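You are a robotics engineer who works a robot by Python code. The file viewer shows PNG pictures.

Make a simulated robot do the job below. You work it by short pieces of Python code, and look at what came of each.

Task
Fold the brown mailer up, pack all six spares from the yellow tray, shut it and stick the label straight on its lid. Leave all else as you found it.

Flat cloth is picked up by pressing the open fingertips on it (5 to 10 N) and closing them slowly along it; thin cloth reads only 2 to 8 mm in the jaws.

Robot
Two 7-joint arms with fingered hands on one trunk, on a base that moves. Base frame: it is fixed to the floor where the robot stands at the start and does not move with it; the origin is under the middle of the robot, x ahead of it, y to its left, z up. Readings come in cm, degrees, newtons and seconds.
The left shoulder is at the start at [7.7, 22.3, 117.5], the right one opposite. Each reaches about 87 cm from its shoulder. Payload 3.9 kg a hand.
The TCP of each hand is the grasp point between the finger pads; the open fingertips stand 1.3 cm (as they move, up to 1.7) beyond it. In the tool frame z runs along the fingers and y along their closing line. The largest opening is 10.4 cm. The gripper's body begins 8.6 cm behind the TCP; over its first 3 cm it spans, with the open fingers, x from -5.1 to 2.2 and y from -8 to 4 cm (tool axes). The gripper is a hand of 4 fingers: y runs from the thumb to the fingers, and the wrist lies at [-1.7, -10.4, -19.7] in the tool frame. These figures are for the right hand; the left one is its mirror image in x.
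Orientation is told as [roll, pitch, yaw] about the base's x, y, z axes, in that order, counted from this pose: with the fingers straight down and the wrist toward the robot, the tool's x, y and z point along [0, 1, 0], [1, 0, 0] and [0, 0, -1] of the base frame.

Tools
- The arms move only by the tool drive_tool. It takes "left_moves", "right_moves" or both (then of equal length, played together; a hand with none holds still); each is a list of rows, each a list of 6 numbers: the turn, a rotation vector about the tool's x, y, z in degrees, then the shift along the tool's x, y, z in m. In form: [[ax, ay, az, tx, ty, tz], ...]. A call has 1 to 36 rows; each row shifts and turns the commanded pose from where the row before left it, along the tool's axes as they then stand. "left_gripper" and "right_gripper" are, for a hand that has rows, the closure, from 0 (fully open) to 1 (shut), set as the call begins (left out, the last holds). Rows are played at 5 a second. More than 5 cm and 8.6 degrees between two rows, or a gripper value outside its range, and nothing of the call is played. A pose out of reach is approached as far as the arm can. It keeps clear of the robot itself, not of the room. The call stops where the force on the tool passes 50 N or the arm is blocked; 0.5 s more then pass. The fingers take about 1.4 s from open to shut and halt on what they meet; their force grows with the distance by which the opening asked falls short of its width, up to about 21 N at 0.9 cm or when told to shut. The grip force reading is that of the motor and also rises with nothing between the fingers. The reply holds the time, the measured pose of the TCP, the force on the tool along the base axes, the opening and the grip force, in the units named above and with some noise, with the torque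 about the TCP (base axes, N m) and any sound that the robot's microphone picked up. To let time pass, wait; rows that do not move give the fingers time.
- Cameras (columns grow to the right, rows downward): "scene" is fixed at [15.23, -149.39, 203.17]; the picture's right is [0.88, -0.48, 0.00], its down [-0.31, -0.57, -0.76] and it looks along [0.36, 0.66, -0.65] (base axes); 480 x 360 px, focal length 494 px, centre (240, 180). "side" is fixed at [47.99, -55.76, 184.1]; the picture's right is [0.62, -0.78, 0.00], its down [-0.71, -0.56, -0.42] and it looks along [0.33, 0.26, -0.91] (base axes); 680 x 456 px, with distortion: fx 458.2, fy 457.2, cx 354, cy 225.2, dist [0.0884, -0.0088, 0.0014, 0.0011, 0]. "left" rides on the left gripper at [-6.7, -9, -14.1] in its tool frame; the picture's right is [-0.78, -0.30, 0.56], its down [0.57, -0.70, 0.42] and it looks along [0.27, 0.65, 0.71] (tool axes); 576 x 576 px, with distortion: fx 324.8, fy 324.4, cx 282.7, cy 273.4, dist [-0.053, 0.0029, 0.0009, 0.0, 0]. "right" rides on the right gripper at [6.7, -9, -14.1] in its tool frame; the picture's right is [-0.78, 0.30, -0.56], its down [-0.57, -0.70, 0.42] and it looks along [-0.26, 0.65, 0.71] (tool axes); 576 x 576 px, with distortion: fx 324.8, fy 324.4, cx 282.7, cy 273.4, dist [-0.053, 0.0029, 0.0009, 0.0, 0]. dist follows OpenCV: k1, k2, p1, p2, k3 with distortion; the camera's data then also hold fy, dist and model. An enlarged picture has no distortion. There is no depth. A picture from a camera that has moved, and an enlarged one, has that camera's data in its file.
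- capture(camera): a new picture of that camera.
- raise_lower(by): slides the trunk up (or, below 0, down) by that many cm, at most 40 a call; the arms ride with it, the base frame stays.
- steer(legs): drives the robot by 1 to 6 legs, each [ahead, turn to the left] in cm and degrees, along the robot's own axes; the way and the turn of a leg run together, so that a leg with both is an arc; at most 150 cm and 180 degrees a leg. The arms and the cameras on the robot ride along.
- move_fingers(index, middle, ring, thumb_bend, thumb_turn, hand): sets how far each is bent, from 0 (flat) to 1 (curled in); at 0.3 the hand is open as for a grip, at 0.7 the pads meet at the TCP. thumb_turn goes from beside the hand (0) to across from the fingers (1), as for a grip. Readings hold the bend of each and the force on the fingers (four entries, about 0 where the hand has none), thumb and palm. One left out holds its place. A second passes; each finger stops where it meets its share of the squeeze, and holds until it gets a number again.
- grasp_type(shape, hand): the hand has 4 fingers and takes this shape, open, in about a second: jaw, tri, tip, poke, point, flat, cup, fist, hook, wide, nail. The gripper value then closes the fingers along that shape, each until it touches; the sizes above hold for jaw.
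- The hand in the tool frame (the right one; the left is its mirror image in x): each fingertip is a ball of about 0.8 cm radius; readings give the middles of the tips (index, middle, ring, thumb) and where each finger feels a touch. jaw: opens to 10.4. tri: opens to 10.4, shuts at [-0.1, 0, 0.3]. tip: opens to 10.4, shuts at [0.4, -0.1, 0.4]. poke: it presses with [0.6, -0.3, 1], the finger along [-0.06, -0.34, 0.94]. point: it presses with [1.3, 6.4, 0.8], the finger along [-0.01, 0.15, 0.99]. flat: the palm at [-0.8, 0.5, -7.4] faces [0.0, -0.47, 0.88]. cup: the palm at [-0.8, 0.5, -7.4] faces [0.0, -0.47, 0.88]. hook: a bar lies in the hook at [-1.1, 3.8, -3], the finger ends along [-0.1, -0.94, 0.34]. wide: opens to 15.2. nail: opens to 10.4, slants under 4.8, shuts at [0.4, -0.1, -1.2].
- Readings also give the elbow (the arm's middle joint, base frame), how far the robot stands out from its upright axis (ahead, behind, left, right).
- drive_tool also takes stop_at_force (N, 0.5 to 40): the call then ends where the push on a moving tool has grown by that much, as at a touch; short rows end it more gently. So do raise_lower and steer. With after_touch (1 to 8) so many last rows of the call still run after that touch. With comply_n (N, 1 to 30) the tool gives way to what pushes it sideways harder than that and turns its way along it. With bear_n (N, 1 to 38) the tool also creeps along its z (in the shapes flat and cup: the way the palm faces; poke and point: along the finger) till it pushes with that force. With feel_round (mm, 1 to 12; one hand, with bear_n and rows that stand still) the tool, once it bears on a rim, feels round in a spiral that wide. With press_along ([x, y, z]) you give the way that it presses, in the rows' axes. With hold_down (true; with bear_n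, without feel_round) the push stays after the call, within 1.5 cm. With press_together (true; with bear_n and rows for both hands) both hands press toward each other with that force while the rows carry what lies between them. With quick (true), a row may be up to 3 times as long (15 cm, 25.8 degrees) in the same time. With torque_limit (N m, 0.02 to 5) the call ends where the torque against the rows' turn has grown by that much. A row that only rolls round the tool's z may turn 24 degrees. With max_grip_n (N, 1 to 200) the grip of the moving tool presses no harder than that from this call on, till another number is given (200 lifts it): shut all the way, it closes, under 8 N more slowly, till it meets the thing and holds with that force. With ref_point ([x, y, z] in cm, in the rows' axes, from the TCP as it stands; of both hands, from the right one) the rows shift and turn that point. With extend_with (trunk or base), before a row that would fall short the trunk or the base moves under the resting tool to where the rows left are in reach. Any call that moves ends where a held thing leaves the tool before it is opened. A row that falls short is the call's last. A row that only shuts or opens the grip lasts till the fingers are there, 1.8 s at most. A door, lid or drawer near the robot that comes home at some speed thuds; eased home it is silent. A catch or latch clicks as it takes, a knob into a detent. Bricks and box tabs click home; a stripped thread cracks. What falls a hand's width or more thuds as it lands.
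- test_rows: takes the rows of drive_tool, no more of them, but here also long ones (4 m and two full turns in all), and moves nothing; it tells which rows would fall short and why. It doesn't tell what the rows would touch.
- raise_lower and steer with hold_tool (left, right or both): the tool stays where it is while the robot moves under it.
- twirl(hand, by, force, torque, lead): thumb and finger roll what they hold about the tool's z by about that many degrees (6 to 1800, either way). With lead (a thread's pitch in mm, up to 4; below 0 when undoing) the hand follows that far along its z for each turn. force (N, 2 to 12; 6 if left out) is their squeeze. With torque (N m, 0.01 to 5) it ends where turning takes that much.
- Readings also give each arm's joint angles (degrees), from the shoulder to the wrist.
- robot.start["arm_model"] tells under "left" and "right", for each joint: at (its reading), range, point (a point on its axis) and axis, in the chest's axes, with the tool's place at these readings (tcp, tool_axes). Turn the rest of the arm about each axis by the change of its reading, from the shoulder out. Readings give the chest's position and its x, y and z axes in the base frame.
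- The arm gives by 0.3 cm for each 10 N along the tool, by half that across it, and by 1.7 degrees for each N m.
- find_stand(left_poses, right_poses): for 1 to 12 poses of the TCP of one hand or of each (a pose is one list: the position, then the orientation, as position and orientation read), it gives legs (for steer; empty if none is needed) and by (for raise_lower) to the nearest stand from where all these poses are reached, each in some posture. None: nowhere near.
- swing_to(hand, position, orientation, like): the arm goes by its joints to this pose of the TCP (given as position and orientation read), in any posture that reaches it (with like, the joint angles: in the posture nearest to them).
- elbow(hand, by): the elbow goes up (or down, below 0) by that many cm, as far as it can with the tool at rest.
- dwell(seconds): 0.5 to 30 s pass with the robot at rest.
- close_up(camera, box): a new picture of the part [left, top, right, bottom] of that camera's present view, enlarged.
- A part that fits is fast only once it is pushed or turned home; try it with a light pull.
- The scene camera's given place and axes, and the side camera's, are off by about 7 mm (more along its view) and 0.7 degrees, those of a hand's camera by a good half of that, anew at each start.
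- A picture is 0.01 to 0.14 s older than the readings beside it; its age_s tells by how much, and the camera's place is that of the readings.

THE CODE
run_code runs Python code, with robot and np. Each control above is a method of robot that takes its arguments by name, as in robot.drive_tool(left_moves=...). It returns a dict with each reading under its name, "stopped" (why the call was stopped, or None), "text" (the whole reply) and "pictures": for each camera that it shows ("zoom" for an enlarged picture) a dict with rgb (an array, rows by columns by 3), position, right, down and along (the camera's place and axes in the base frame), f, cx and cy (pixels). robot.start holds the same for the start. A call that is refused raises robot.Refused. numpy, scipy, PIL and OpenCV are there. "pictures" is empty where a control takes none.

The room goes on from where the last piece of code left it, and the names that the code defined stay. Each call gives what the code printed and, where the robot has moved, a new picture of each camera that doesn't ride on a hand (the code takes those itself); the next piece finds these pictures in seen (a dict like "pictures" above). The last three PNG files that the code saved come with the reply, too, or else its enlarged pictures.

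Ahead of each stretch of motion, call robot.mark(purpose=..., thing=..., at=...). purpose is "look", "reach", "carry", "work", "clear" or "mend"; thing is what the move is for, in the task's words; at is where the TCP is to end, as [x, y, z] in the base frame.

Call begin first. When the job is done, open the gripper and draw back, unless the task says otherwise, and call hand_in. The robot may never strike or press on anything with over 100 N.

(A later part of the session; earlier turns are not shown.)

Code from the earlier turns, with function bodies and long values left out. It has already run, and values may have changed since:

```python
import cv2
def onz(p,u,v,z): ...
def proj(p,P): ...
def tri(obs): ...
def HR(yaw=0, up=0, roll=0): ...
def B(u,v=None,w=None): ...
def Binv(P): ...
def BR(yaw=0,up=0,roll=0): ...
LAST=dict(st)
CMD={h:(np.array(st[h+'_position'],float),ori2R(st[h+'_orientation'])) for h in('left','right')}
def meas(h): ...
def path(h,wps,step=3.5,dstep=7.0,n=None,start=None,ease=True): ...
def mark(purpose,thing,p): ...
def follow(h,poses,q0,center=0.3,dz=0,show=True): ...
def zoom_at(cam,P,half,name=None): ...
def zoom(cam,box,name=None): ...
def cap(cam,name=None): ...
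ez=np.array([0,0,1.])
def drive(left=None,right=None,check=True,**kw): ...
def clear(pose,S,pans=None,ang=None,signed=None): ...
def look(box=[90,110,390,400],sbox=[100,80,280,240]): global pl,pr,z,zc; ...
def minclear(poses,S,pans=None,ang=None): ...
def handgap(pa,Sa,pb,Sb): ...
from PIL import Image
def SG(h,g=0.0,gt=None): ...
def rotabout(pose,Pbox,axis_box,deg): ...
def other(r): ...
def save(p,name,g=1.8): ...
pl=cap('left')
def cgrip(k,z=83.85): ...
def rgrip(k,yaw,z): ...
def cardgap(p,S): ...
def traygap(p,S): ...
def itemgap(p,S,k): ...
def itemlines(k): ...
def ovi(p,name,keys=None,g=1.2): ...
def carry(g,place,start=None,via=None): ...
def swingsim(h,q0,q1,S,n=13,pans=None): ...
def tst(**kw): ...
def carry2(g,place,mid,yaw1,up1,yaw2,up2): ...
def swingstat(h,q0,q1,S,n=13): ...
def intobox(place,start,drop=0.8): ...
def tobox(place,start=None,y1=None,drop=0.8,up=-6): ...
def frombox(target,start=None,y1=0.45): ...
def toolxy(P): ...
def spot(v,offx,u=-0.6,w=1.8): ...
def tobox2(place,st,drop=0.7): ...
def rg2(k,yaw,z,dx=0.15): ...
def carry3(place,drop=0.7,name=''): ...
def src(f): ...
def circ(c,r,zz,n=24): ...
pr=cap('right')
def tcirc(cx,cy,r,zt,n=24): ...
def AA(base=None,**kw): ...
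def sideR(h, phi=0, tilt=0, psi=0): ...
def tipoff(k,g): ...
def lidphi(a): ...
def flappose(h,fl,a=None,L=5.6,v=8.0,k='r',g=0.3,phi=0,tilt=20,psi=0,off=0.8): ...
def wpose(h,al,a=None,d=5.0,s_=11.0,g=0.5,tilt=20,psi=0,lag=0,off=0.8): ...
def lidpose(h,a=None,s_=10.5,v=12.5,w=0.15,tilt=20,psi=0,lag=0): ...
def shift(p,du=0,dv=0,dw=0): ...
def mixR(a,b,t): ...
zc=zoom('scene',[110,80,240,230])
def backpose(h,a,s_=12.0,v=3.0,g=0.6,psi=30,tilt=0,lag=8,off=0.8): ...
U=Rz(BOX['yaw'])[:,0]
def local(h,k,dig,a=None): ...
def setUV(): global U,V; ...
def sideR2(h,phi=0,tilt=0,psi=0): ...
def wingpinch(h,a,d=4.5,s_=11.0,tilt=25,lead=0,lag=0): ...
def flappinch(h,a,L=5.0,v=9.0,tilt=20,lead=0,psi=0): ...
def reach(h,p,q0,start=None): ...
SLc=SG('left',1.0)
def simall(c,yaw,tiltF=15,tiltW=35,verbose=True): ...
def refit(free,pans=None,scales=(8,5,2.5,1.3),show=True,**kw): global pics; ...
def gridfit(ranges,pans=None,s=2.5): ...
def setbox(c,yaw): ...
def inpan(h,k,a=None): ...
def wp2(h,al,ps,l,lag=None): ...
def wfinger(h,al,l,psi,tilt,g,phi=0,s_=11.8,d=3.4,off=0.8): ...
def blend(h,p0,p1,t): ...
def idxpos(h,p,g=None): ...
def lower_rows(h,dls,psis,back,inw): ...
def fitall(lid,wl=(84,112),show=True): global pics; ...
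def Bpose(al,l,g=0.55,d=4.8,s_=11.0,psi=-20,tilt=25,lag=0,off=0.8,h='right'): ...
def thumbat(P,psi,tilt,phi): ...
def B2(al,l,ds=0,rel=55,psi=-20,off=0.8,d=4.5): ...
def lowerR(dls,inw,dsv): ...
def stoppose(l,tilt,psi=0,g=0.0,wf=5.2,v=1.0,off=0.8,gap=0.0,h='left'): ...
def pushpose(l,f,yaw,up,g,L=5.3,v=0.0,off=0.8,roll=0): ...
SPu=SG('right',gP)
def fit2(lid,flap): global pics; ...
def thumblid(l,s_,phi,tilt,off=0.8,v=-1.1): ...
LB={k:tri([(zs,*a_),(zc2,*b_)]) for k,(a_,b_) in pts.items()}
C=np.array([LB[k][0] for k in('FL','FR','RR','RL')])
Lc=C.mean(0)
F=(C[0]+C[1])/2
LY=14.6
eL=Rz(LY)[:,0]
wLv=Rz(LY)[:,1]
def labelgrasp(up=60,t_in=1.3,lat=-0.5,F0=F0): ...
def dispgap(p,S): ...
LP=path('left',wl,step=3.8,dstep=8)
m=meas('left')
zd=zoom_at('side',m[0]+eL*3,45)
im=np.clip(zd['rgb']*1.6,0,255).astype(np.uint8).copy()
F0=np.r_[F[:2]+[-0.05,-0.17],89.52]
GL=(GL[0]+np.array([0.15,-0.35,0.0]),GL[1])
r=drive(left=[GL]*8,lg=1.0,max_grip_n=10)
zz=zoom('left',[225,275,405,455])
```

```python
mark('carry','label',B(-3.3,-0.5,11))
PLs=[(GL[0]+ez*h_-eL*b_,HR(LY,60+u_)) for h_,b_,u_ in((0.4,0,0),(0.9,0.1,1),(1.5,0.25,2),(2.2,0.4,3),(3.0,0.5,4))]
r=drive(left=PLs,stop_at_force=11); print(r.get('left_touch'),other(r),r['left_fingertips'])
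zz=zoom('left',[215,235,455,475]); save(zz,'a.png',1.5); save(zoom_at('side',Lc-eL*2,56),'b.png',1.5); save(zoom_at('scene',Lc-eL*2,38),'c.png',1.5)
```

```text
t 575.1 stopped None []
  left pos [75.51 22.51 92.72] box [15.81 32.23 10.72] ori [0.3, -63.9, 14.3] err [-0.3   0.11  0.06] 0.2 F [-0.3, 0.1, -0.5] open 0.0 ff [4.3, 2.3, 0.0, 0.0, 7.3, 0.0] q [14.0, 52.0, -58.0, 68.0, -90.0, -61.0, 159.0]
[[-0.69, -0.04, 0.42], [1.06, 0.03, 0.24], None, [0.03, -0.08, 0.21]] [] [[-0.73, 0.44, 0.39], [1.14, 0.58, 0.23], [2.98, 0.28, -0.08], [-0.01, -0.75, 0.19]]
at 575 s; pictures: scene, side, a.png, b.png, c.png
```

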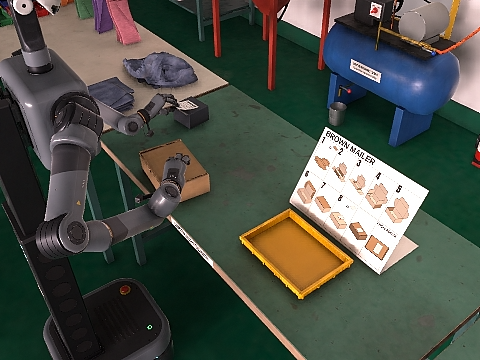

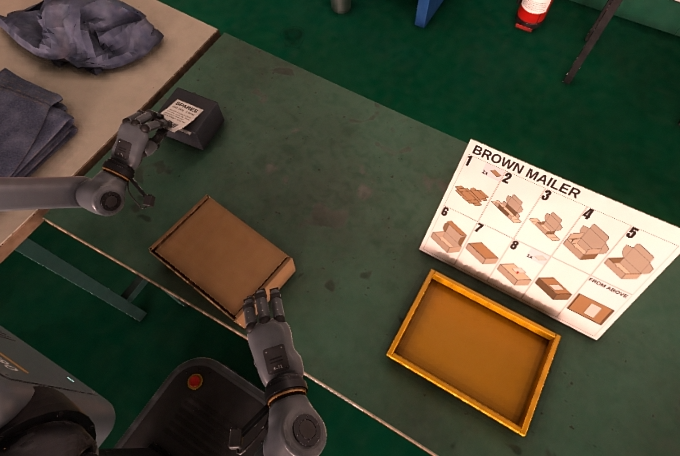

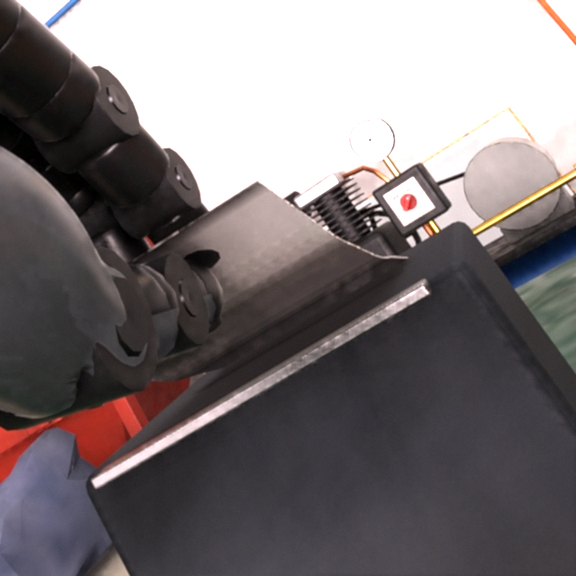

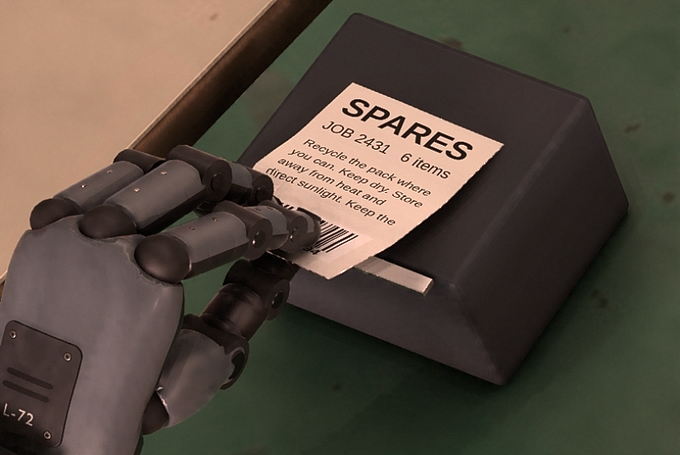

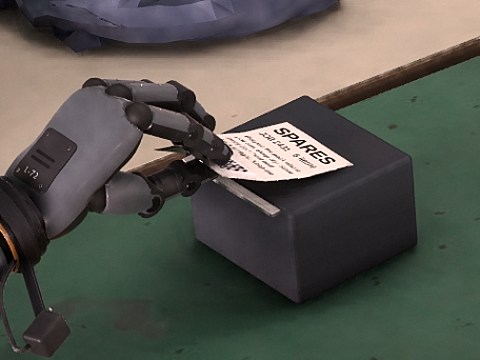

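```python
sl=CMD['left']; HV=(B(-4.3,-0.5,19.5),BR(0,68))
wl=[(sl[0]+ez*4-eL*0.8,HR(LY,66)),(sl[0]+ez*8.5-eL*3.5-wLv*4,HR(LY-2,68)),(B(1,11,20.5),BR(4,68)),HV]
LP=path('left',wl,step=3.0,dstep=5); print(len(LP),tst(left=LP),min(handgap(p,SLc,CMD['right'],SPu)[0] for p in LP))
r=drive(left=LP); print(r.get('left_touch'),other(r),r['left_fingertips'])
m=meas('left'); zz=zoom('left',[190,220,470,500]); save(zz,'a.png',1.5); zs=zoom_at('side',m[0]+U*4-ez*3,75); save(zs,'b.png',1.5); pr=cap('right'); save(pr,'c.png',1.4); zc2=zoom_at('scene',m[0]+U*4-ez*3,45)
```

```text
16 every row is in reach 14.3
t 578.9 stopped None []
  left pos [ 55.89 -10.41 101.42] box [-4.41 -0.32 19.42] ori [0.0, -68.2, 0.9] err [-0.11  0.18 -0.08] 0.2 F [0.0, 0.0, 0.6] open 0.0 ff [5.2, 2.4, 0.0, 0.1, 7.0, 0.0] q [-2.0, 40.0, -72.0, 106.0, -104.0, -75.0, 119.0]
[[-0.6, -0.1, 0.37], [1.08, 0.01, 0.28], None, [-0.02, -0.11, 0.27]] [] [[-0.73, 0.44, 0.39], [1.14, 0.58, 0.23], [2.98, 0.28, -0.08], [-0.03, -0.79, 0.19]]
at 579 s; pictures: scene, side, a.png, b.png, c.png
```

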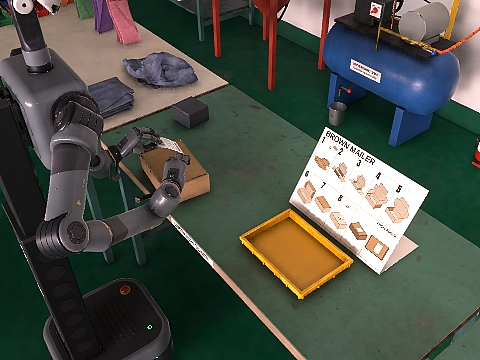

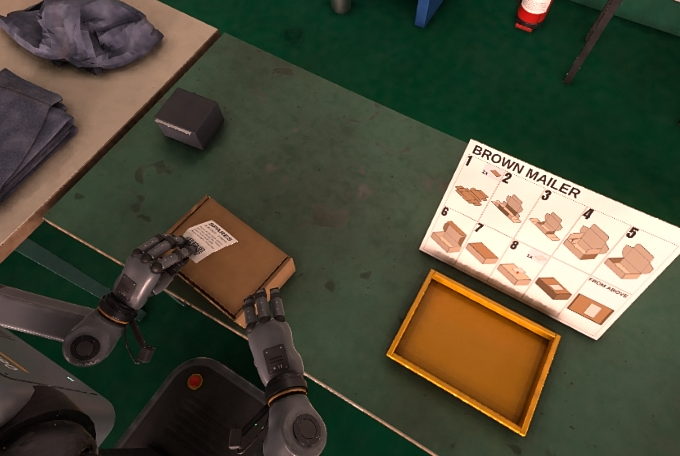

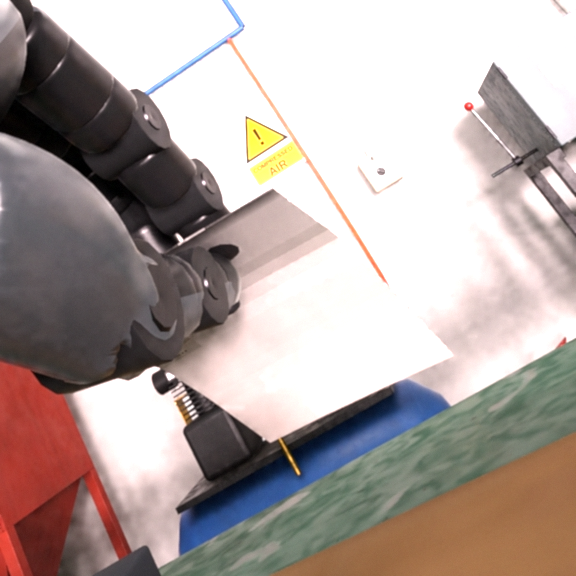

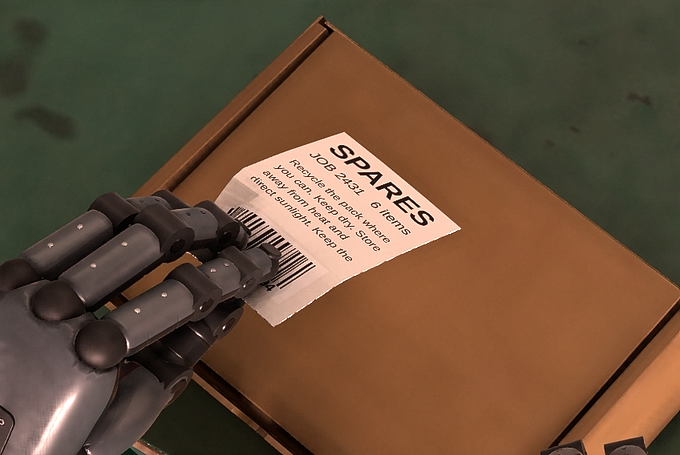

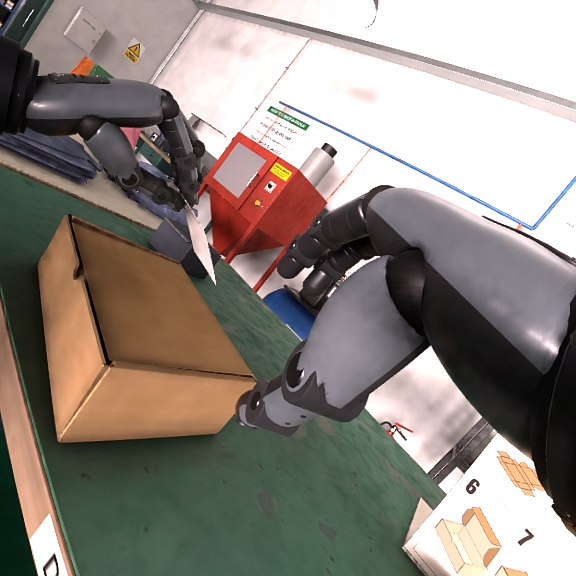

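```python
save(zc2,'a.png',1.6)
zw=zoom_at('side',B(0,0,8.3),88); save(zw,'b.png',1.7)
m=meas('left'); zr=zoom('right',[150,165,280,295]); save(zr,'c.png',1.3)
```

```text
at 579 s; pictures: a.png, b.png, c.png
```

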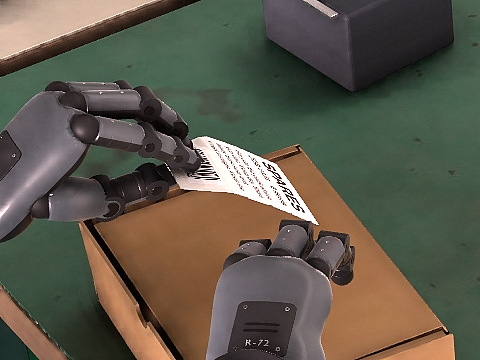

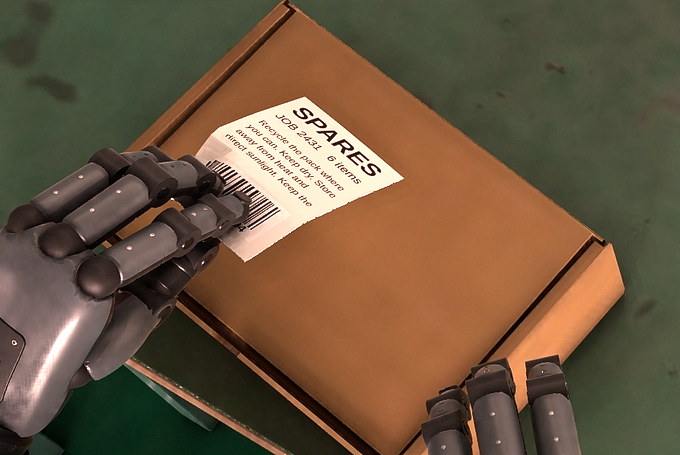

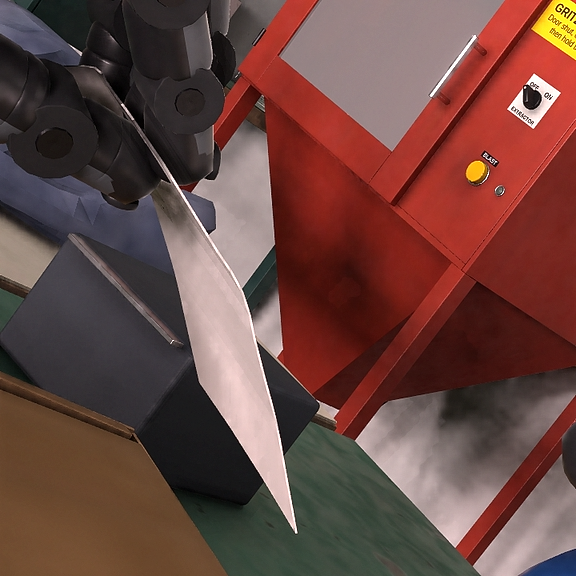

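```python
obs={'RR':[(zs,461,229),(zz,454,355),(zc2,319,224),(zr,296,532)],'RL':[(zs,345,132),(zz,266,442),(zc2,277,165),(zr,199,382)],'FR':[(zs,274,327),(zz,274,189),(zc2,181,188),(zr,99,70)]}
T={}
for k,o_ in obs.items():
    T[k]=tri(o_); print(k,Binv(T[k][0]),T[k][1],'| side+scene',Binv(tri([o_[0],o_[2]])[0]),'| side+left',Binv(tri(o_[:2])[0]))
lidc={'RL':onz(zw,296,11,90.35),'RR':onz(zw,594,238,90.35)}
for k,v in lidc.items(): print('lid',k,Binv(v))
for nm,px in(('right edge',(478,364)),('right edge',(405,448)),('left edge',(158,147)),('front',(205,306)),('front',(380,452))): print(nm,Binv(onz(zw,*px,90.35)))
print('tcp',Binv(m[0]))
```

```text
RR [ 3.53 -3.3  13.22] [0.0, 0.09, 0.09, 0.05] | side+scene [ 3.58 -3.23 13.07] | side+left [ 3.52 -3.3  13.3 ]
RL [ 3.73  4.27 13.5 ] [0.06, 0.22, 0.19, 0.08] | side+scene [ 3.86  4.48 13.11] | side+left [ 3.73  4.29 13.65]
FR [-6.25 -3.19 19.91] [0.62, 0.4, 0.65, 1.52] | side+scene [-5.6  -3.11 19.42] | side+left [-5.63 -3.26 19.68]
lid RL [ 8.47 11.61  8.35]
lid RR [  8.31 -11.96   8.35]
right edge [ -1.12 -11.79   8.35]
right edge [ -6.93 -11.86   8.35]
left edge [-2.71 11.51  8.35]
front [-7.82  2.37  8.35]
front [ -7.9  -10.96   8.35]
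tcp [-4.41 -0.32 19.42]
at 579 s; pictures: none, as the robot has not moved
```

```python
vL=-1.27; yL=0.6
wl=[(B(-2.3,vL,16.3),BR(yL,68)),(B(-2.05,vL,14.55),BR(yL,68)),(B(-2.85,vL,13.2),BR(yL,67)),(B(-3.3,vL,12.2),BR(yL,65)),(B(-3.55,vL,11.3),BR(yL,63)),(B(-3.62,vL,10.75),BR(yL,61))]
LP=[(B(-3.5,-0.85,18.4),BR(0.3,68))]+wl
gR=0.68; SPr=SG('right',gR); qR=np.array(LAST['right_joint angles'])
def presspose(u,w,yaw=85,up=1,v=-0.15): return (B(u,v,w),BR(yaw,up,0))
for yaw in(60,75,90):
    PH=presspose(3.9,12.0,yaw); RP=path('right',[(B(0,-11,17.5),mixR(CMD['right'][1],PH[1],0.6)),(shift(PH,0,-1.5,1.8)),PH],step=4,dstep=8)
    o=follow('right',RP+[presspose(3.9,9.5,yaw),presspose(-4.5,9.5,yaw)],qR,show=False)
    print(yaw,len(RP),[int(m) if e<0.1 else -1 for q,e,m in o],o[-1][0].round(0),handgap(presspose(3.9,9.5,yaw),SPr,LP[-1],SLc),Binv(presspose(3.9,9.5,yaw)[0]+SPr[[30,40,50,60],:3]@PH[1].T).round(1).tolist())
print(clear(LP[-1],SLc,['lid','front']),tst(left=LP))
```

```text
60 8 [16, 16, 15, 15, 18, 22, 24, 25, 26, 22] [  76.   45. -121.  121.   -2.  -38.   94.] (3.3, (np.int64(55), np.int64(30))) [[4.4, 2.4, 9.1], [6.1, 1.4, 9.0], [7.9, 0.4, 9.3], [2.6, -2.3, 9.0]]
75 8 [17, 17, 19, 19, 19, 23, 24, 24, 27, 24] [   4.   24.  -34.  110. -139.   66.  148.] (4.2, (np.int64(55), np.int64(30))) [[3.7, 2.4, 9.1], [5.6, 2.0, 9.0], [7.6, 1.4, 9.3], [3.2, -2.6, 9.0]]
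90 9 [17, 18, 20, 23, 27, 33, 33, 33, 33, 36, 22] [  35.   44.  -63.  103. -110.   46.  149.] (4.5, (np.int64(28), np.int64(50))) [[3.1, 2.3, 9.1], [5.0, 2.3, 9.0], [7.1, 2.3, 9.3], [3.9, -2.7, 9.0]]
{'lid': (0.42, 55), 'front': (0.71, 55)} every row is in reach
at 579 s; pictures: scene, side
```

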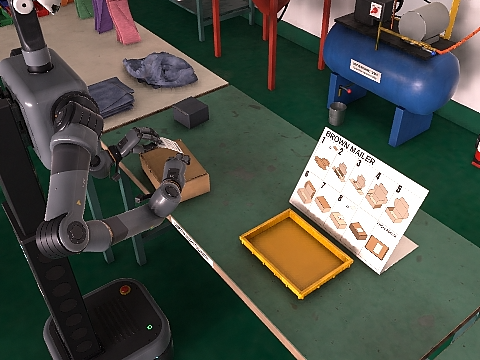

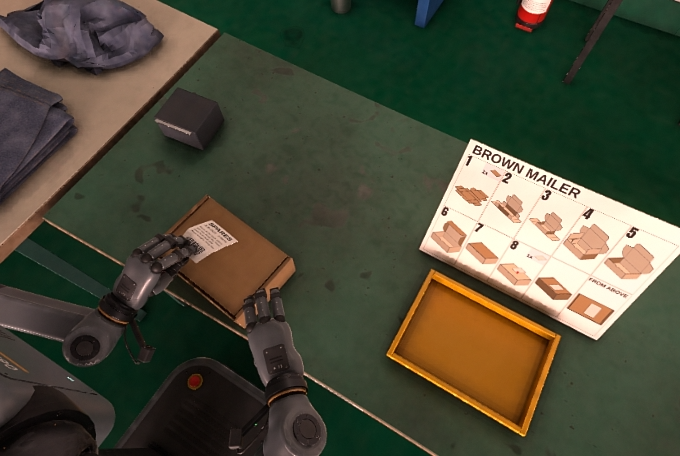

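```python
RH=(B(2.0,-15.5,15),BR(80,14)); RP=path('right',[RH],n=7); print(tst(left=LP,right=RP),min(c[1] for c in minclear(RP,SPu,['lid','pR','sR','front'])))
mark('carry','label',LP[-1])
r=drive(left=LP,right=RP,rg=gR); print(r.get('left_touch'),other(r),r['left_fingertips'])
zw=zoom_at('side',B(0,0,8.3),88); im=np.clip(zw['rgb']*1.6,0,255).astype(np.uint8).copy()
tgt=B(np.array([[0.27+a_*5.62,-0.15+b_*3.78,8.37] for a_,b_ in((-1,1),(-1,-1),(1,-1),(1,1))]))
cv2.polylines(im,[(proj(zw,tgt)*16).astype(np.int32)],True,(0,255,0),1,cv2.LINE_AA,4); Image.fromarray(im).save('a.png')
pr=cap('right'); save(pr,'b.png',1.4); save(zoom('left',[190,200,470,480]),'c.png',1.5)
```

```text
every row is in reach 6.13
t 580.8 stopped None []
  left pos [ 56.71 -11.26  92.72] box [-3.6  -1.19 10.72] ori [0.1, -61.1, 1.4] err [ 0.01  0.08 -0.03] 0.2 F [-0.5, -0.5, -0.3] open 0.0 ff [5.1, 2.5, 0.0, 0.0, 7.0, 0.0] q [-2.0, 33.0, -73.0, 92.0, -101.0, -73.0, 125.0]
  right pos [ 62.41 -25.43  96.96] box [  1.84 -15.46  14.96] ori [0.1, -14.1, 81.0] err [-0.16  0.04 -0.04] 0.1 F [0.9, -0.2, 0.1] open 3.36 ff [0.0, 0.1, 0.1, 0.0, 0.1, 0.1] q [27.0, 78.0, -64.0, 111.0, -52.0, 26.0, 100.0]
[[-0.66, -0.13, 0.42], [1.24, 0.0, 0.24], None, [0.01, -0.1, 0.36]] [] [[-0.73, 0.44, 0.39], [1.14, 0.58, 0.23], [2.98, 0.28, -0.08], [-0.03, -0.79, 0.19]]
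at 581 s; pictures: scene, side, a.png, b.png, c.png
```

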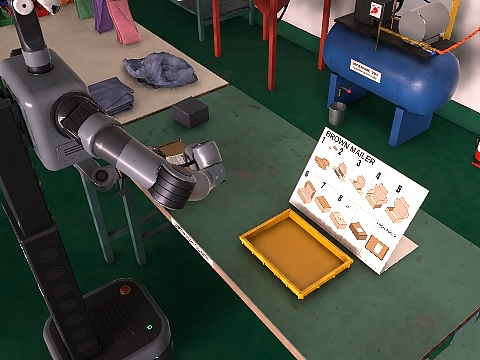

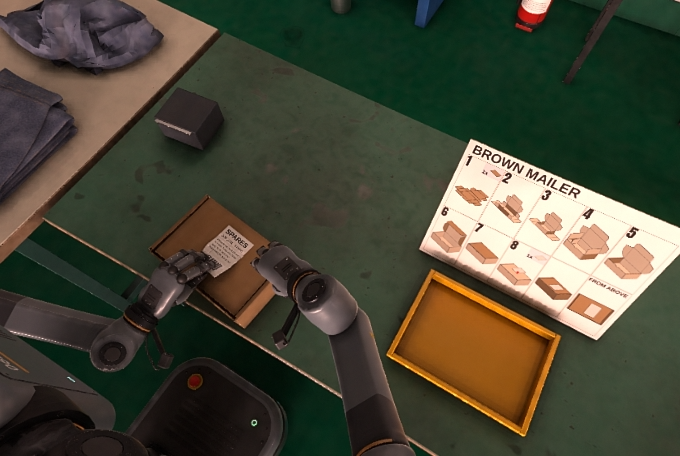

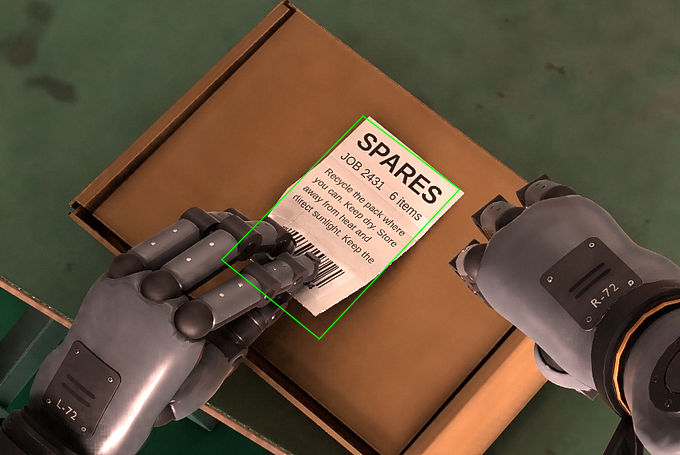

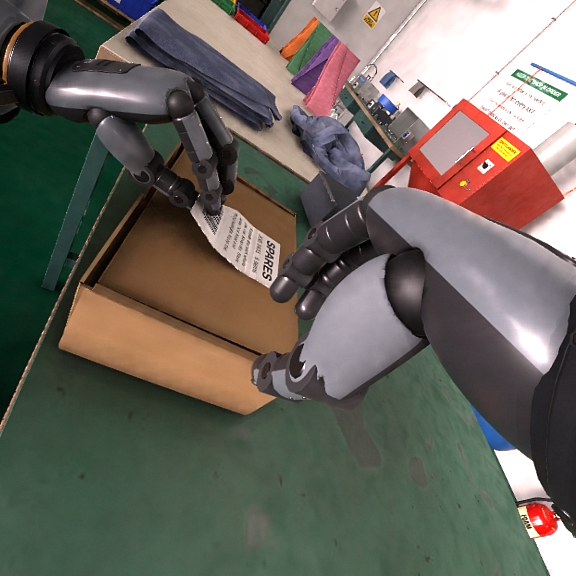

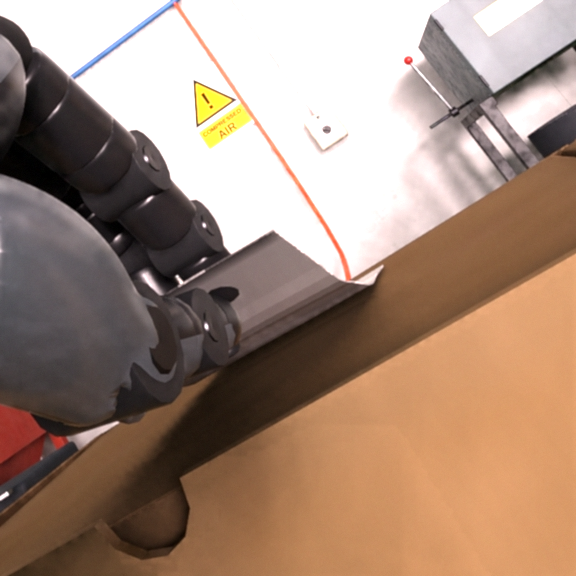

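```python
PH=presspose(3.5,10.3,90,up=0.5,v=-0.35)
RP=path('right',[(B(3.2,-6,13.6),BR(86,6)),(shift(PH,0,-0.6,1.3)),PH],step=3.2,dstep=6); print(tst(right=RP),min(handgap(p,SPr,LP[-1],SLc)[0] for p in RP))
mark('work','label',shift(PH,0,0,-0.9))
r=drive(right=RP); print(r.get('right_touch'),other(r))
r=drive(right=[shift(PH,0,0,-d) for d in(0.5,0.9,1.2,1.4)]+[shift(PH,0,0,-1.4)]*2,stop_at_force=14); print(r.get('right_touch'),r.get('left_touch'),other(r))
pr=cap('right'); save(pr,'b.png',1.4); save(zoom('left',[190,200,470,480]),'c.png',1.5); save(zoom_at('side',B(0,0,8.3),88),'a.png',1.6)
```

```text
every row is in reach 4.0
t 582.7 stopped None []
  right pos [ 63.63 -10.19  92.46] box [ 3.33 -0.24 10.46] ori [0.1, -0.5, 91.1] err [-0.17  0.1   0.16] 0.1 F [-0.8, 0.1, 0.2] open 3.37 ff [0.1, 0.1, 0.0, 0.0, 0.0, 0.0] q [60.0, 46.0, -87.0, 91.0, -80.0, 32.0, 137.0]
None []
t 584.0 stopped None []
  right pos [ 63.63 -10.06  91.44] box [ 3.34 -0.11  9.44] ori [0.1, -0.8, 91.2] err [-0.17  0.23  0.54] 0.4 F [0.2, -0.3, 6.6] open 3.32 ff [7.0, 0.0, 0.1, 0.0, 0.9, 0.0] q [59.0, 45.0, -87.0, 89.0, -80.0, 31.0, 135.0]
[[1.36, 2.37, 1.33], None, None, [0.34, -2.9, 1.31]] [[-0.74, -0.19, 0.33], [1.18, -0.15, 0.25], None, [-0.02, -0.25, 0.27]] []
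at 584 s; pictures: scene, side, b.png, c.png, a.png
```

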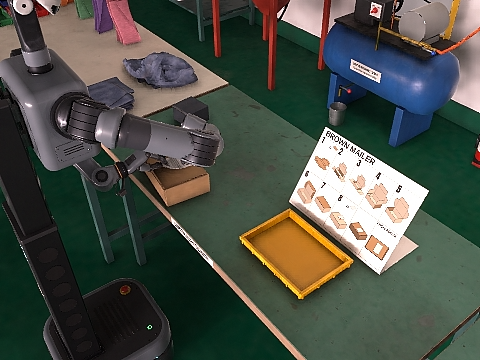

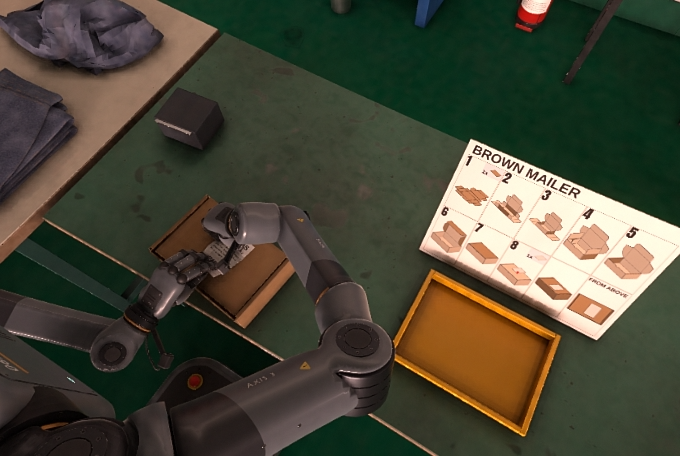

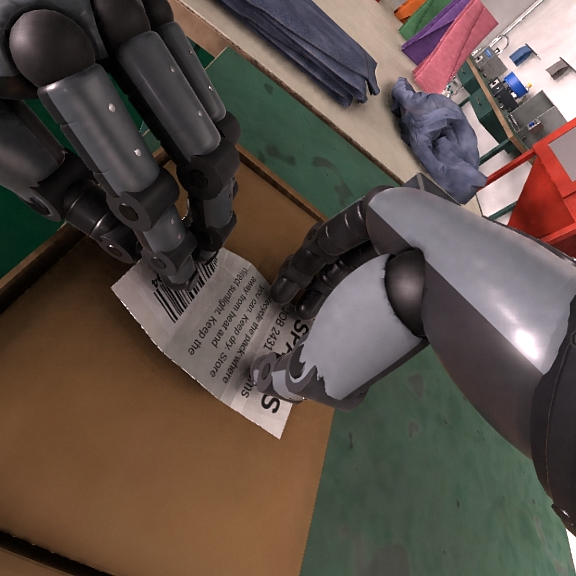

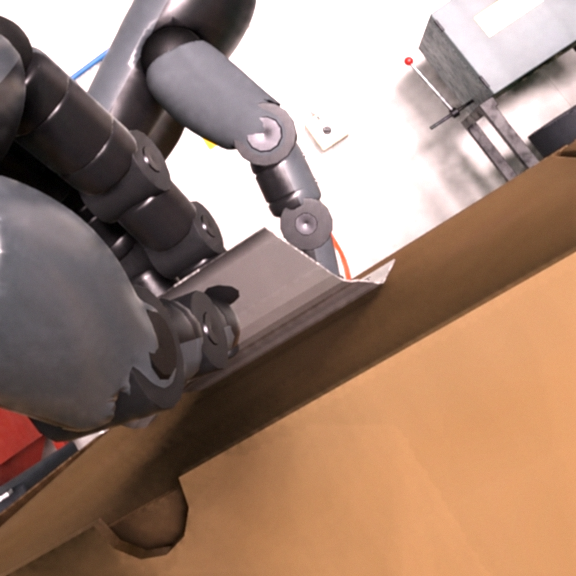

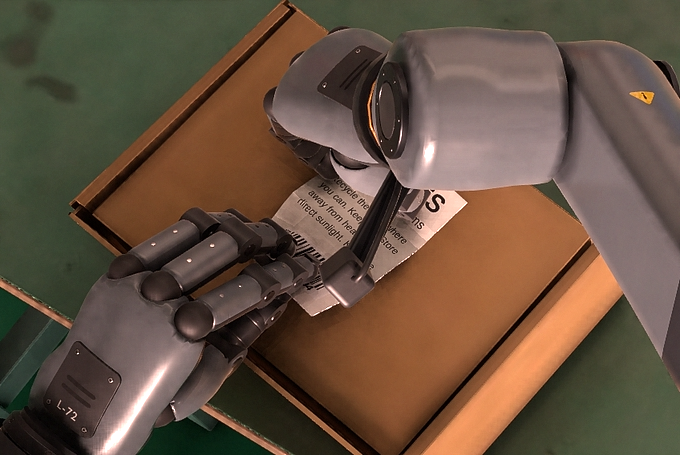

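```python
zw2=zoom_at('side',B(0,-3,8.8),45); zr=zoom('right',[90,230,330,470]); zl=zoom('left',[270,270,400,400])
save(zw2,'a.png',1.7); save(zr,'b.png',1.6); save(zl,'c.png',1.5)
```

```text
at 584 s; pictures: a.png, b.png, c.png
```

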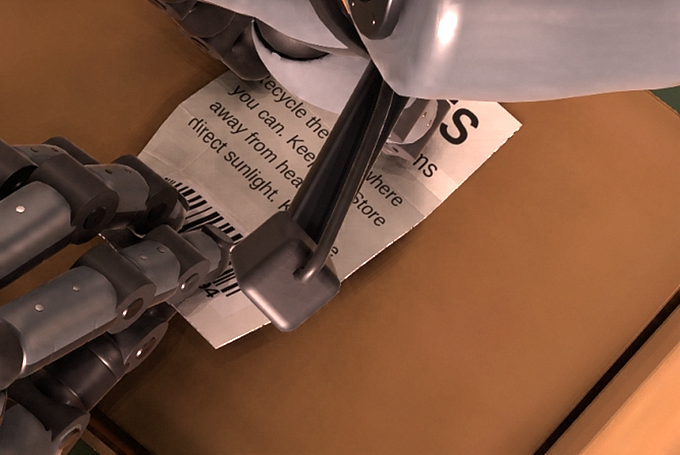

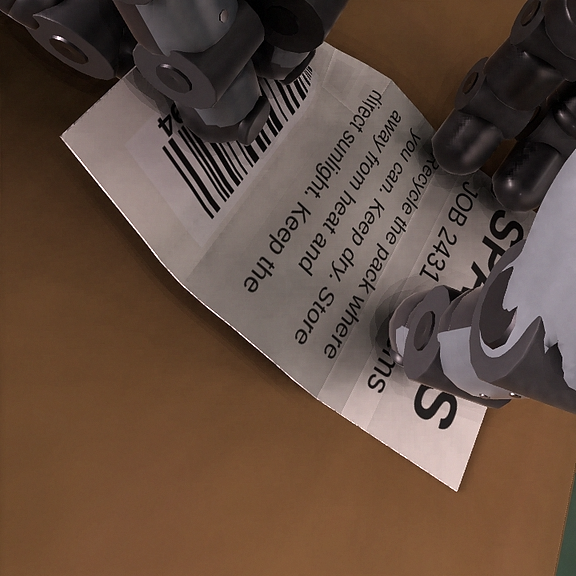

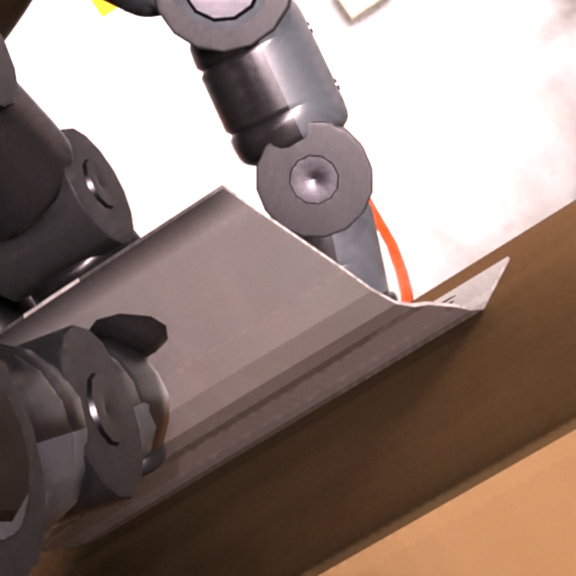

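```python
RRp=tri([(zw2,522,124),(zr,457,491),(zl,509,257)]); FRp=tri([(zw2,216,348),(zr,61,137),(zl,223,187)]); print(Binv(RRp[0]),RRp[1],Binv(FRp[0]),FRp[1])
d=Binv(RRp[0])-Binv(FRp[0]); print('right edge yaw vs lid',np.degrees(np.arctan2(d[1],d[0]))+0.37)
zr_=Binv(RRp[0])[2]+82
a_=Binv(onz(zw2,522,124,zr_)); b_=Binv(onz(zw2,497,102,zr_)); print('far edge',a_,b_,np.degrees(np.arctan2((b_-a_)[1],(b_-a_)[0]))-90+0.37)
a_=Binv(onz(zr,457,491,zr_)); b_=Binv(onz(zr,486,408,zr_)); print('far edge',a_,b_,np.degrees(np.arctan2((b_-a_)[1],(b_-a_)[0]))-90+0.37)
a_=Binv(onz(zr,318,399,90.35)); b_=Binv(onz(zr,457,491,90.35)); print('flat right edge',a_,b_,np.degrees(np.arctan2((b_-a_)[1],(b_-a_)[0]))+0.37)
print('lid right edge',Binv(onz(zw2,678,303,90.35)),Binv(onz(zw2,536,452,90.35)))
```

```text
[ 5.64 -4.81  8.18] [0.05, 0.08, 0.04] [-4.89 -4.   11.16] [0.05, 0.09, 0.04]
right edge yaw vs lid -4.015321482356924
far edge [ 5.61 -4.77  8.18] [ 5.68 -3.73  8.18] -3.400451313161885
far edge [ 5.69 -4.88  8.18] [ 5.81 -2.94  8.18] -3.3922862814648385
flat right edge [ 1.86 -4.71  8.35] [ 5.59 -4.94  8.35] -3.1099825823809177
lid right edge [  4.22 -12.04   8.35] [ -1.45 -11.82   8.35]
at 584 s; pictures: none, as the robot has not moved
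```

```python
print(LAST['right_fingertips'])
mr=meas('right'); piv=Binv(mr[0]+mr[1]@np.array(LAST['right_fingertips'][0])); print(piv)
sl=CMD['left']; rows=[rotabout(sl,piv,(0,0,1),a_) for a_ in(1.3,2.6,3.9,3.9)]
mark('mend','label',rows[-1])
r=drive(left=rows); print(r.get('left_touch'),r.get('right_touch'),other(r),r['right_finger forces'])
zw2=zoom_at('side',B(0,-3,8.8),45); zr=zoom('right',[90,230,330,470]); zl=zoom('left',[270,270,400,400])
save(zw2,'a.png',1.7); save(zr,'b.png',1.6); save(zl,'c.png',1.5)
```

```text
[[0.89, 2.33, 0.5], [-1.06, 2.52, 0.39], [-3.25, 2.5, 0.14], [0.03, -2.49, 0.25]]
[2.44 2.22 8.97]
t 585.3 stopped None []
  left pos [ 56.89 -11.42  92.8 ] box [-3.43 -1.35 10.8 ] ori [0.5, -61.2, 5.3] err [-0.06  0.32  0.05] 0.4 F [-0.8, 2.9, 0.6] open 0.0 ff [4.0, 2.7, 1.5, 0.1, 8.4, 0.0] q [-3.0, 30.0, -72.0, 90.0, -101.0, -76.0, 122.0]
[[-0.59, -0.17, 0.28], [1.18, -0.02, 0.28], [2.66, -0.23, -0.2], [0.01, -0.2, 0.47]] [[1.31, 2.34, 1.26], None, None, [0.38, -2.87, 1.24]] [] [5.8, 0.0, 0.0, 0.1, 1.9, 0.1]
at 585 s; pictures: scene, side, a.png, b.png, c.png
```

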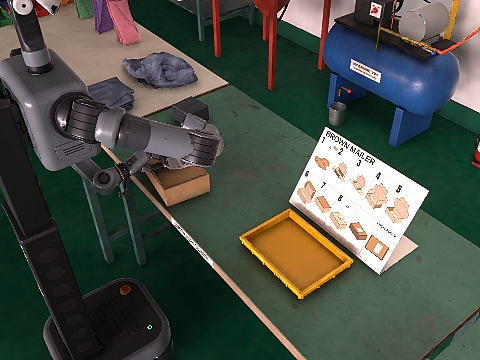

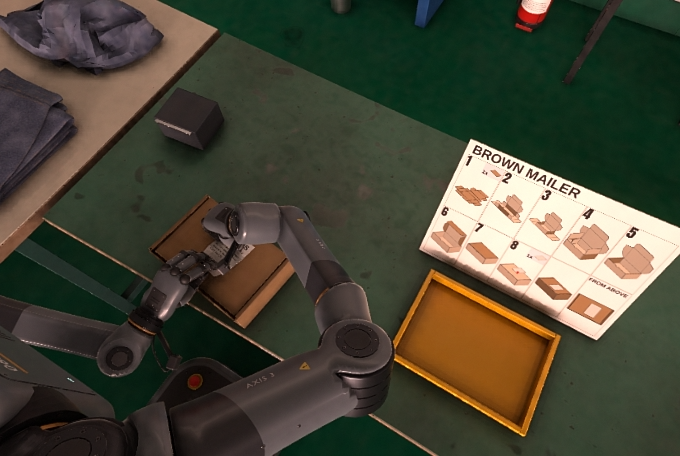

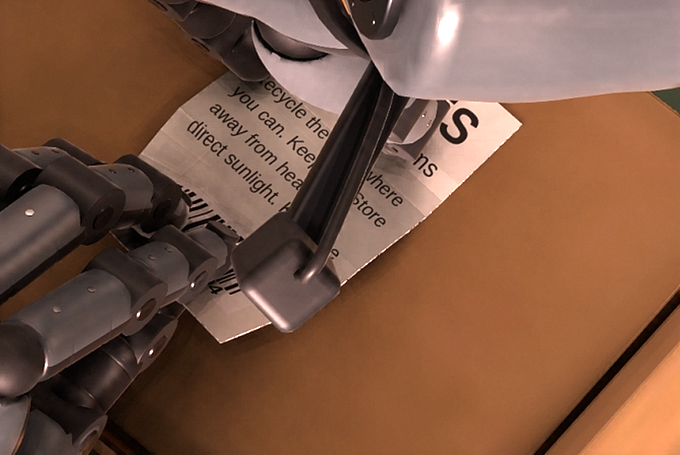

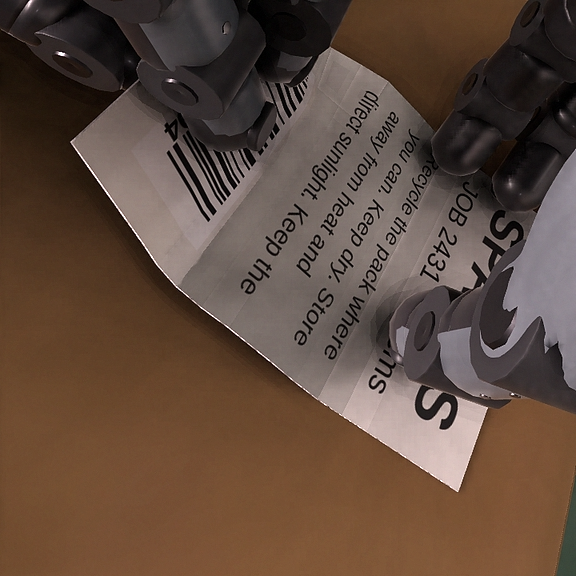

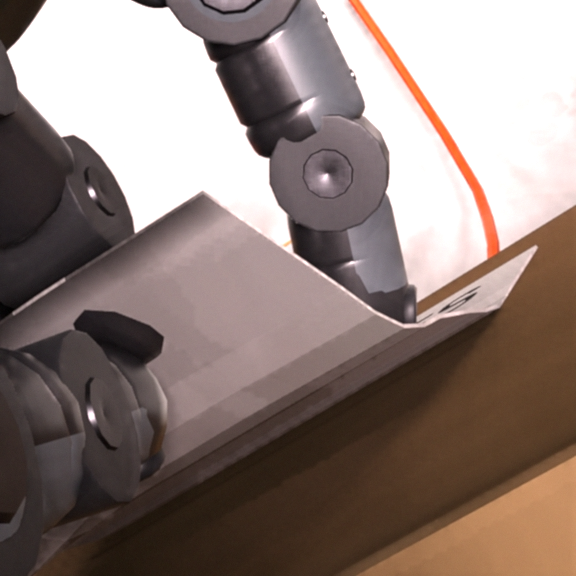

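```python
p0=CMD['right']; mark('work','label',shift(p0,0,0,1.4))
r=drive(right=[shift(p0,0,0,0.7),shift(p0,0,0,1.4)]); print(r.get('left_touch'),r.get('right_touch'),other(r),r['left_ft_force'])
zw2=zoom_at('side',B(0,-3,8.8),45); zr=zoom('right',[90,230,350,490]); zl=zoom('left',[270,270,400,400])
save(zw2,'a.png',1.7); save(zr,'b.png',1.6); save(zl,'c.png',1.5)
```

```text
t 586.2 stopped None []
  right pos [ 63.62 -10.18  92.48] box [ 3.32 -0.23 10.48] ori [-0.1, -0.4, 91.2] err [-0.18  0.11  0.18] 0.2 F [0.5, 0.1, 0.7] open 3.45 ff [0.0, 0.0, 0.1, 0.0, 0.0, 0.0] q [60.0, 46.0, -87.0, 91.0, -80.0, 32.0, 137.0]
[[-0.68, -0.12, 0.35], [1.28, -0.13, 0.27], None, [-0.01, -0.22, 0.27]] None [] [-0.5, 0.0, 0.2]
at 586 s; pictures: scene, side, a.png, b.png, c.png
```

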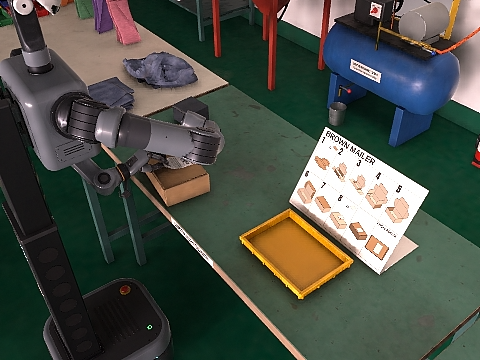

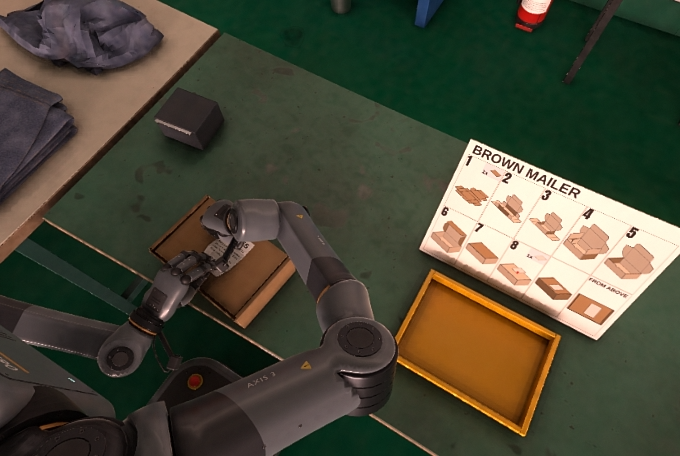

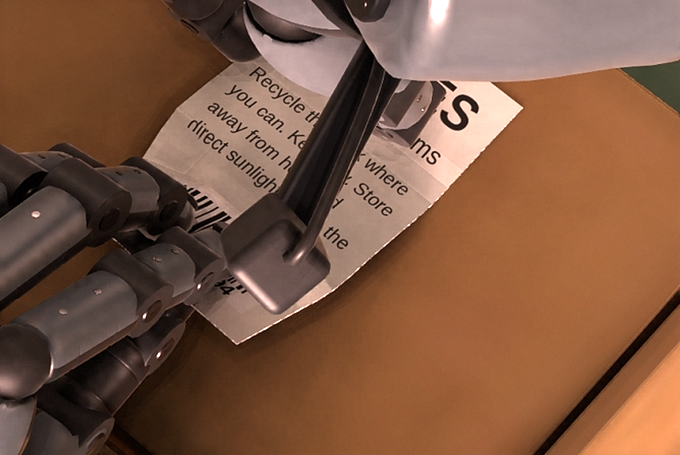

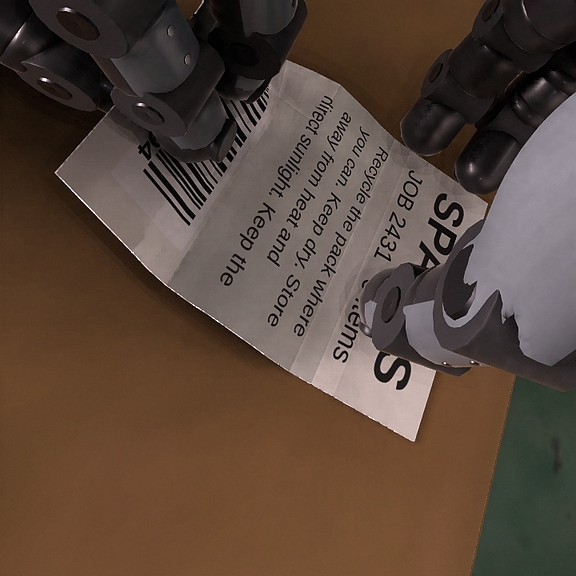

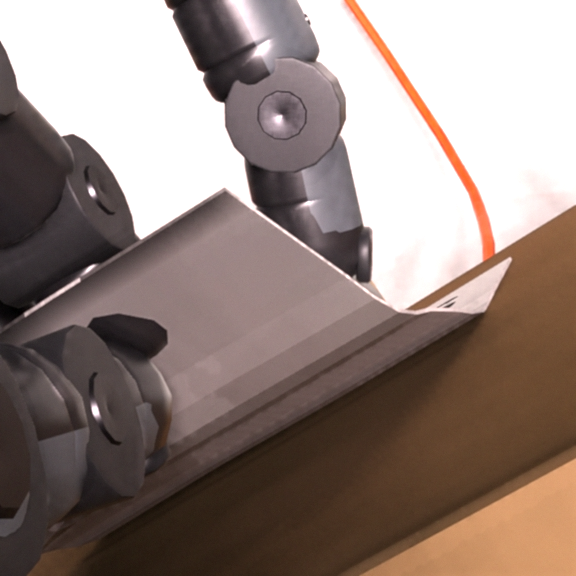

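```python
RRp=tri([(zw2,523,108),(zr,415,441),(zl,511,258)]); FRp=tri([(zw2,237,344),(zr,55,173),(zl,225,188)]); print(Binv(RRp[0]),RRp[1],Binv(FRp[0]),FRp[1])
d=Binv(RRp[0])-Binv(FRp[0]); print('right edge yaw vs lid',np.degrees(np.arctan2(d[1],d[0]))+0.37)
zr_=Binv(RRp[0])[2]+82
a_=Binv(onz(zw2,523,108,zr_)); b_=Binv(onz(zw2,492,82,zr_)); print('far edge',a_,b_,np.degrees(np.arctan2((b_-a_)[1],(b_-a_)[0]))-90+0.37)
a_=Binv(onz(zr,415,441,zr_)); b_=Binv(onz(zr,487,203,zr_)); print('far edge',a_,b_,np.degrees(np.arctan2((b_-a_)[1],(b_-a_)[0]))-90+0.37)
a_=Binv(onz(zr,470,574,90.3)); b_=Binv(onz(zr,515,377,90.3)); print('lid rear edge',a_,b_,np.degrees(np.arctan2((b_-a_)[1],(b_-a_)[0]))-90+0.37)
```

```text
[ 6.04 -4.5   8.3 ] [0.06, 0.08, 0.04] [-4.43 -4.42 11.29] [0.07, 0.06, 0.02]
right edge yaw vs lid -0.05028689307364387
far edge [ 5.97 -4.51  8.3 ] [ 6.03 -3.24  8.3 ] -2.1964677958416177
far edge [ 6.12 -4.45  8.3 ] [6.14 3.09 8.3 ] 0.21513923829258885
lid rear edge [ 8.64 -6.5   8.3 ] [ 8.68 -1.53  8.3 ] -0.13193414285807592
at 586 s; pictures: none, as the robot has not moved
```

```python
sl=CMD['left']; L2=shift(sl,-0.1,0.45,0)
PH=presspose(4.7,10.0,90,up=2.2,v=-0.3)
r=drive(left=path('left',[L2],n=2),right=path('right',[PH],n=2)); print(r.get('left_touch'),r.get('right_touch'),other(r))
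r=drive(right=[shift(PH,0,0,-d) for d in(0.25,0.45,0.65,0.85)],stop_at_force=4); print(r.get('right_touch'),r.get('left_touch'),other(r),r['right_fingertips'])
zw2=zoom_at('side',B(0,-3,8.8),45); zr=zoom('right',[70,200,330,460]); zl=zoom('left',[270,270,400,400])
save(zw2,'a.png',1.7); save(zr,'b.png',1.6); save(zl,'c.png',1.5)
```

```text
t 587.1 stopped None []
  left pos [ 56.89 -11.18  92.93] box [-3.42 -1.11 10.93] ori [0.2, -61.0, 5.2] err [0.04 0.12 0.18] 0.2 F [0.7, -2.7, 0.3] open 0.0 ff [4.7, 2.7, 0.1, 0.1, 7.5, 0.1] q [-3.0, 30.0, -72.0, 91.0, -101.0, -76.0, 123.0]
  right pos [ 64.89 -10.19  92.17] box [ 4.59 -0.27 10.17] ori [0.0, -2.1, 91.3] err [-0.11  0.03  0.17] 0.3 F [0.7, -0.5, 0.3] open 3.43 ff [0.0, 0.0, 0.0, 0.0, 0.0, 0.1] q [58.0, 46.0, -85.0, 88.0, -77.0, 32.0, 131.0]
[[-0.78, -0.15, 0.3], [1.2, -0.15, 0.33], None, [-0.16, -0.19, 0.31]] None []
t 588.7 stopped stopped in row 4 (right hand): the force on the tool changed by as much as was asked; the commanded pose now lies on the row's line, as far along as the tool got []
  right pos [ 64.81 -10.12  91.6 ] box [ 4.52 -0.19  9.6 ] ori [-0.1, -2.0, 91.3] err [0. 0. 0.] 0.0 F [0.6, -0.2, 3.1] open 3.23 ff [0.1, 0.0, 0.1, 0.1, 2.2, 0.0] q [57.0, 45.0, -85.0, 87.0, -77.0, 32.0, 131.0]
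[None, None, None, [0.37, -2.89, 1.37]] [[-0.66, -0.2, 0.28], [1.23, -0.14, 0.27], None, [0.03, -0.24, 0.4]] ["stopped in row 4 (right hand): the force on the tool changed by as much as was asked; the commanded pose now lies on the row's line, as far along as the tool got"] [[0.92, 2.43, 0.43], [-1.06, 2.52, 0.39], [-3.25, 2.5, 0.14], [-0.04, -2.5, 0.31]]
at 589 s; pictures: scene, side, a.png, b.png, c.png
```

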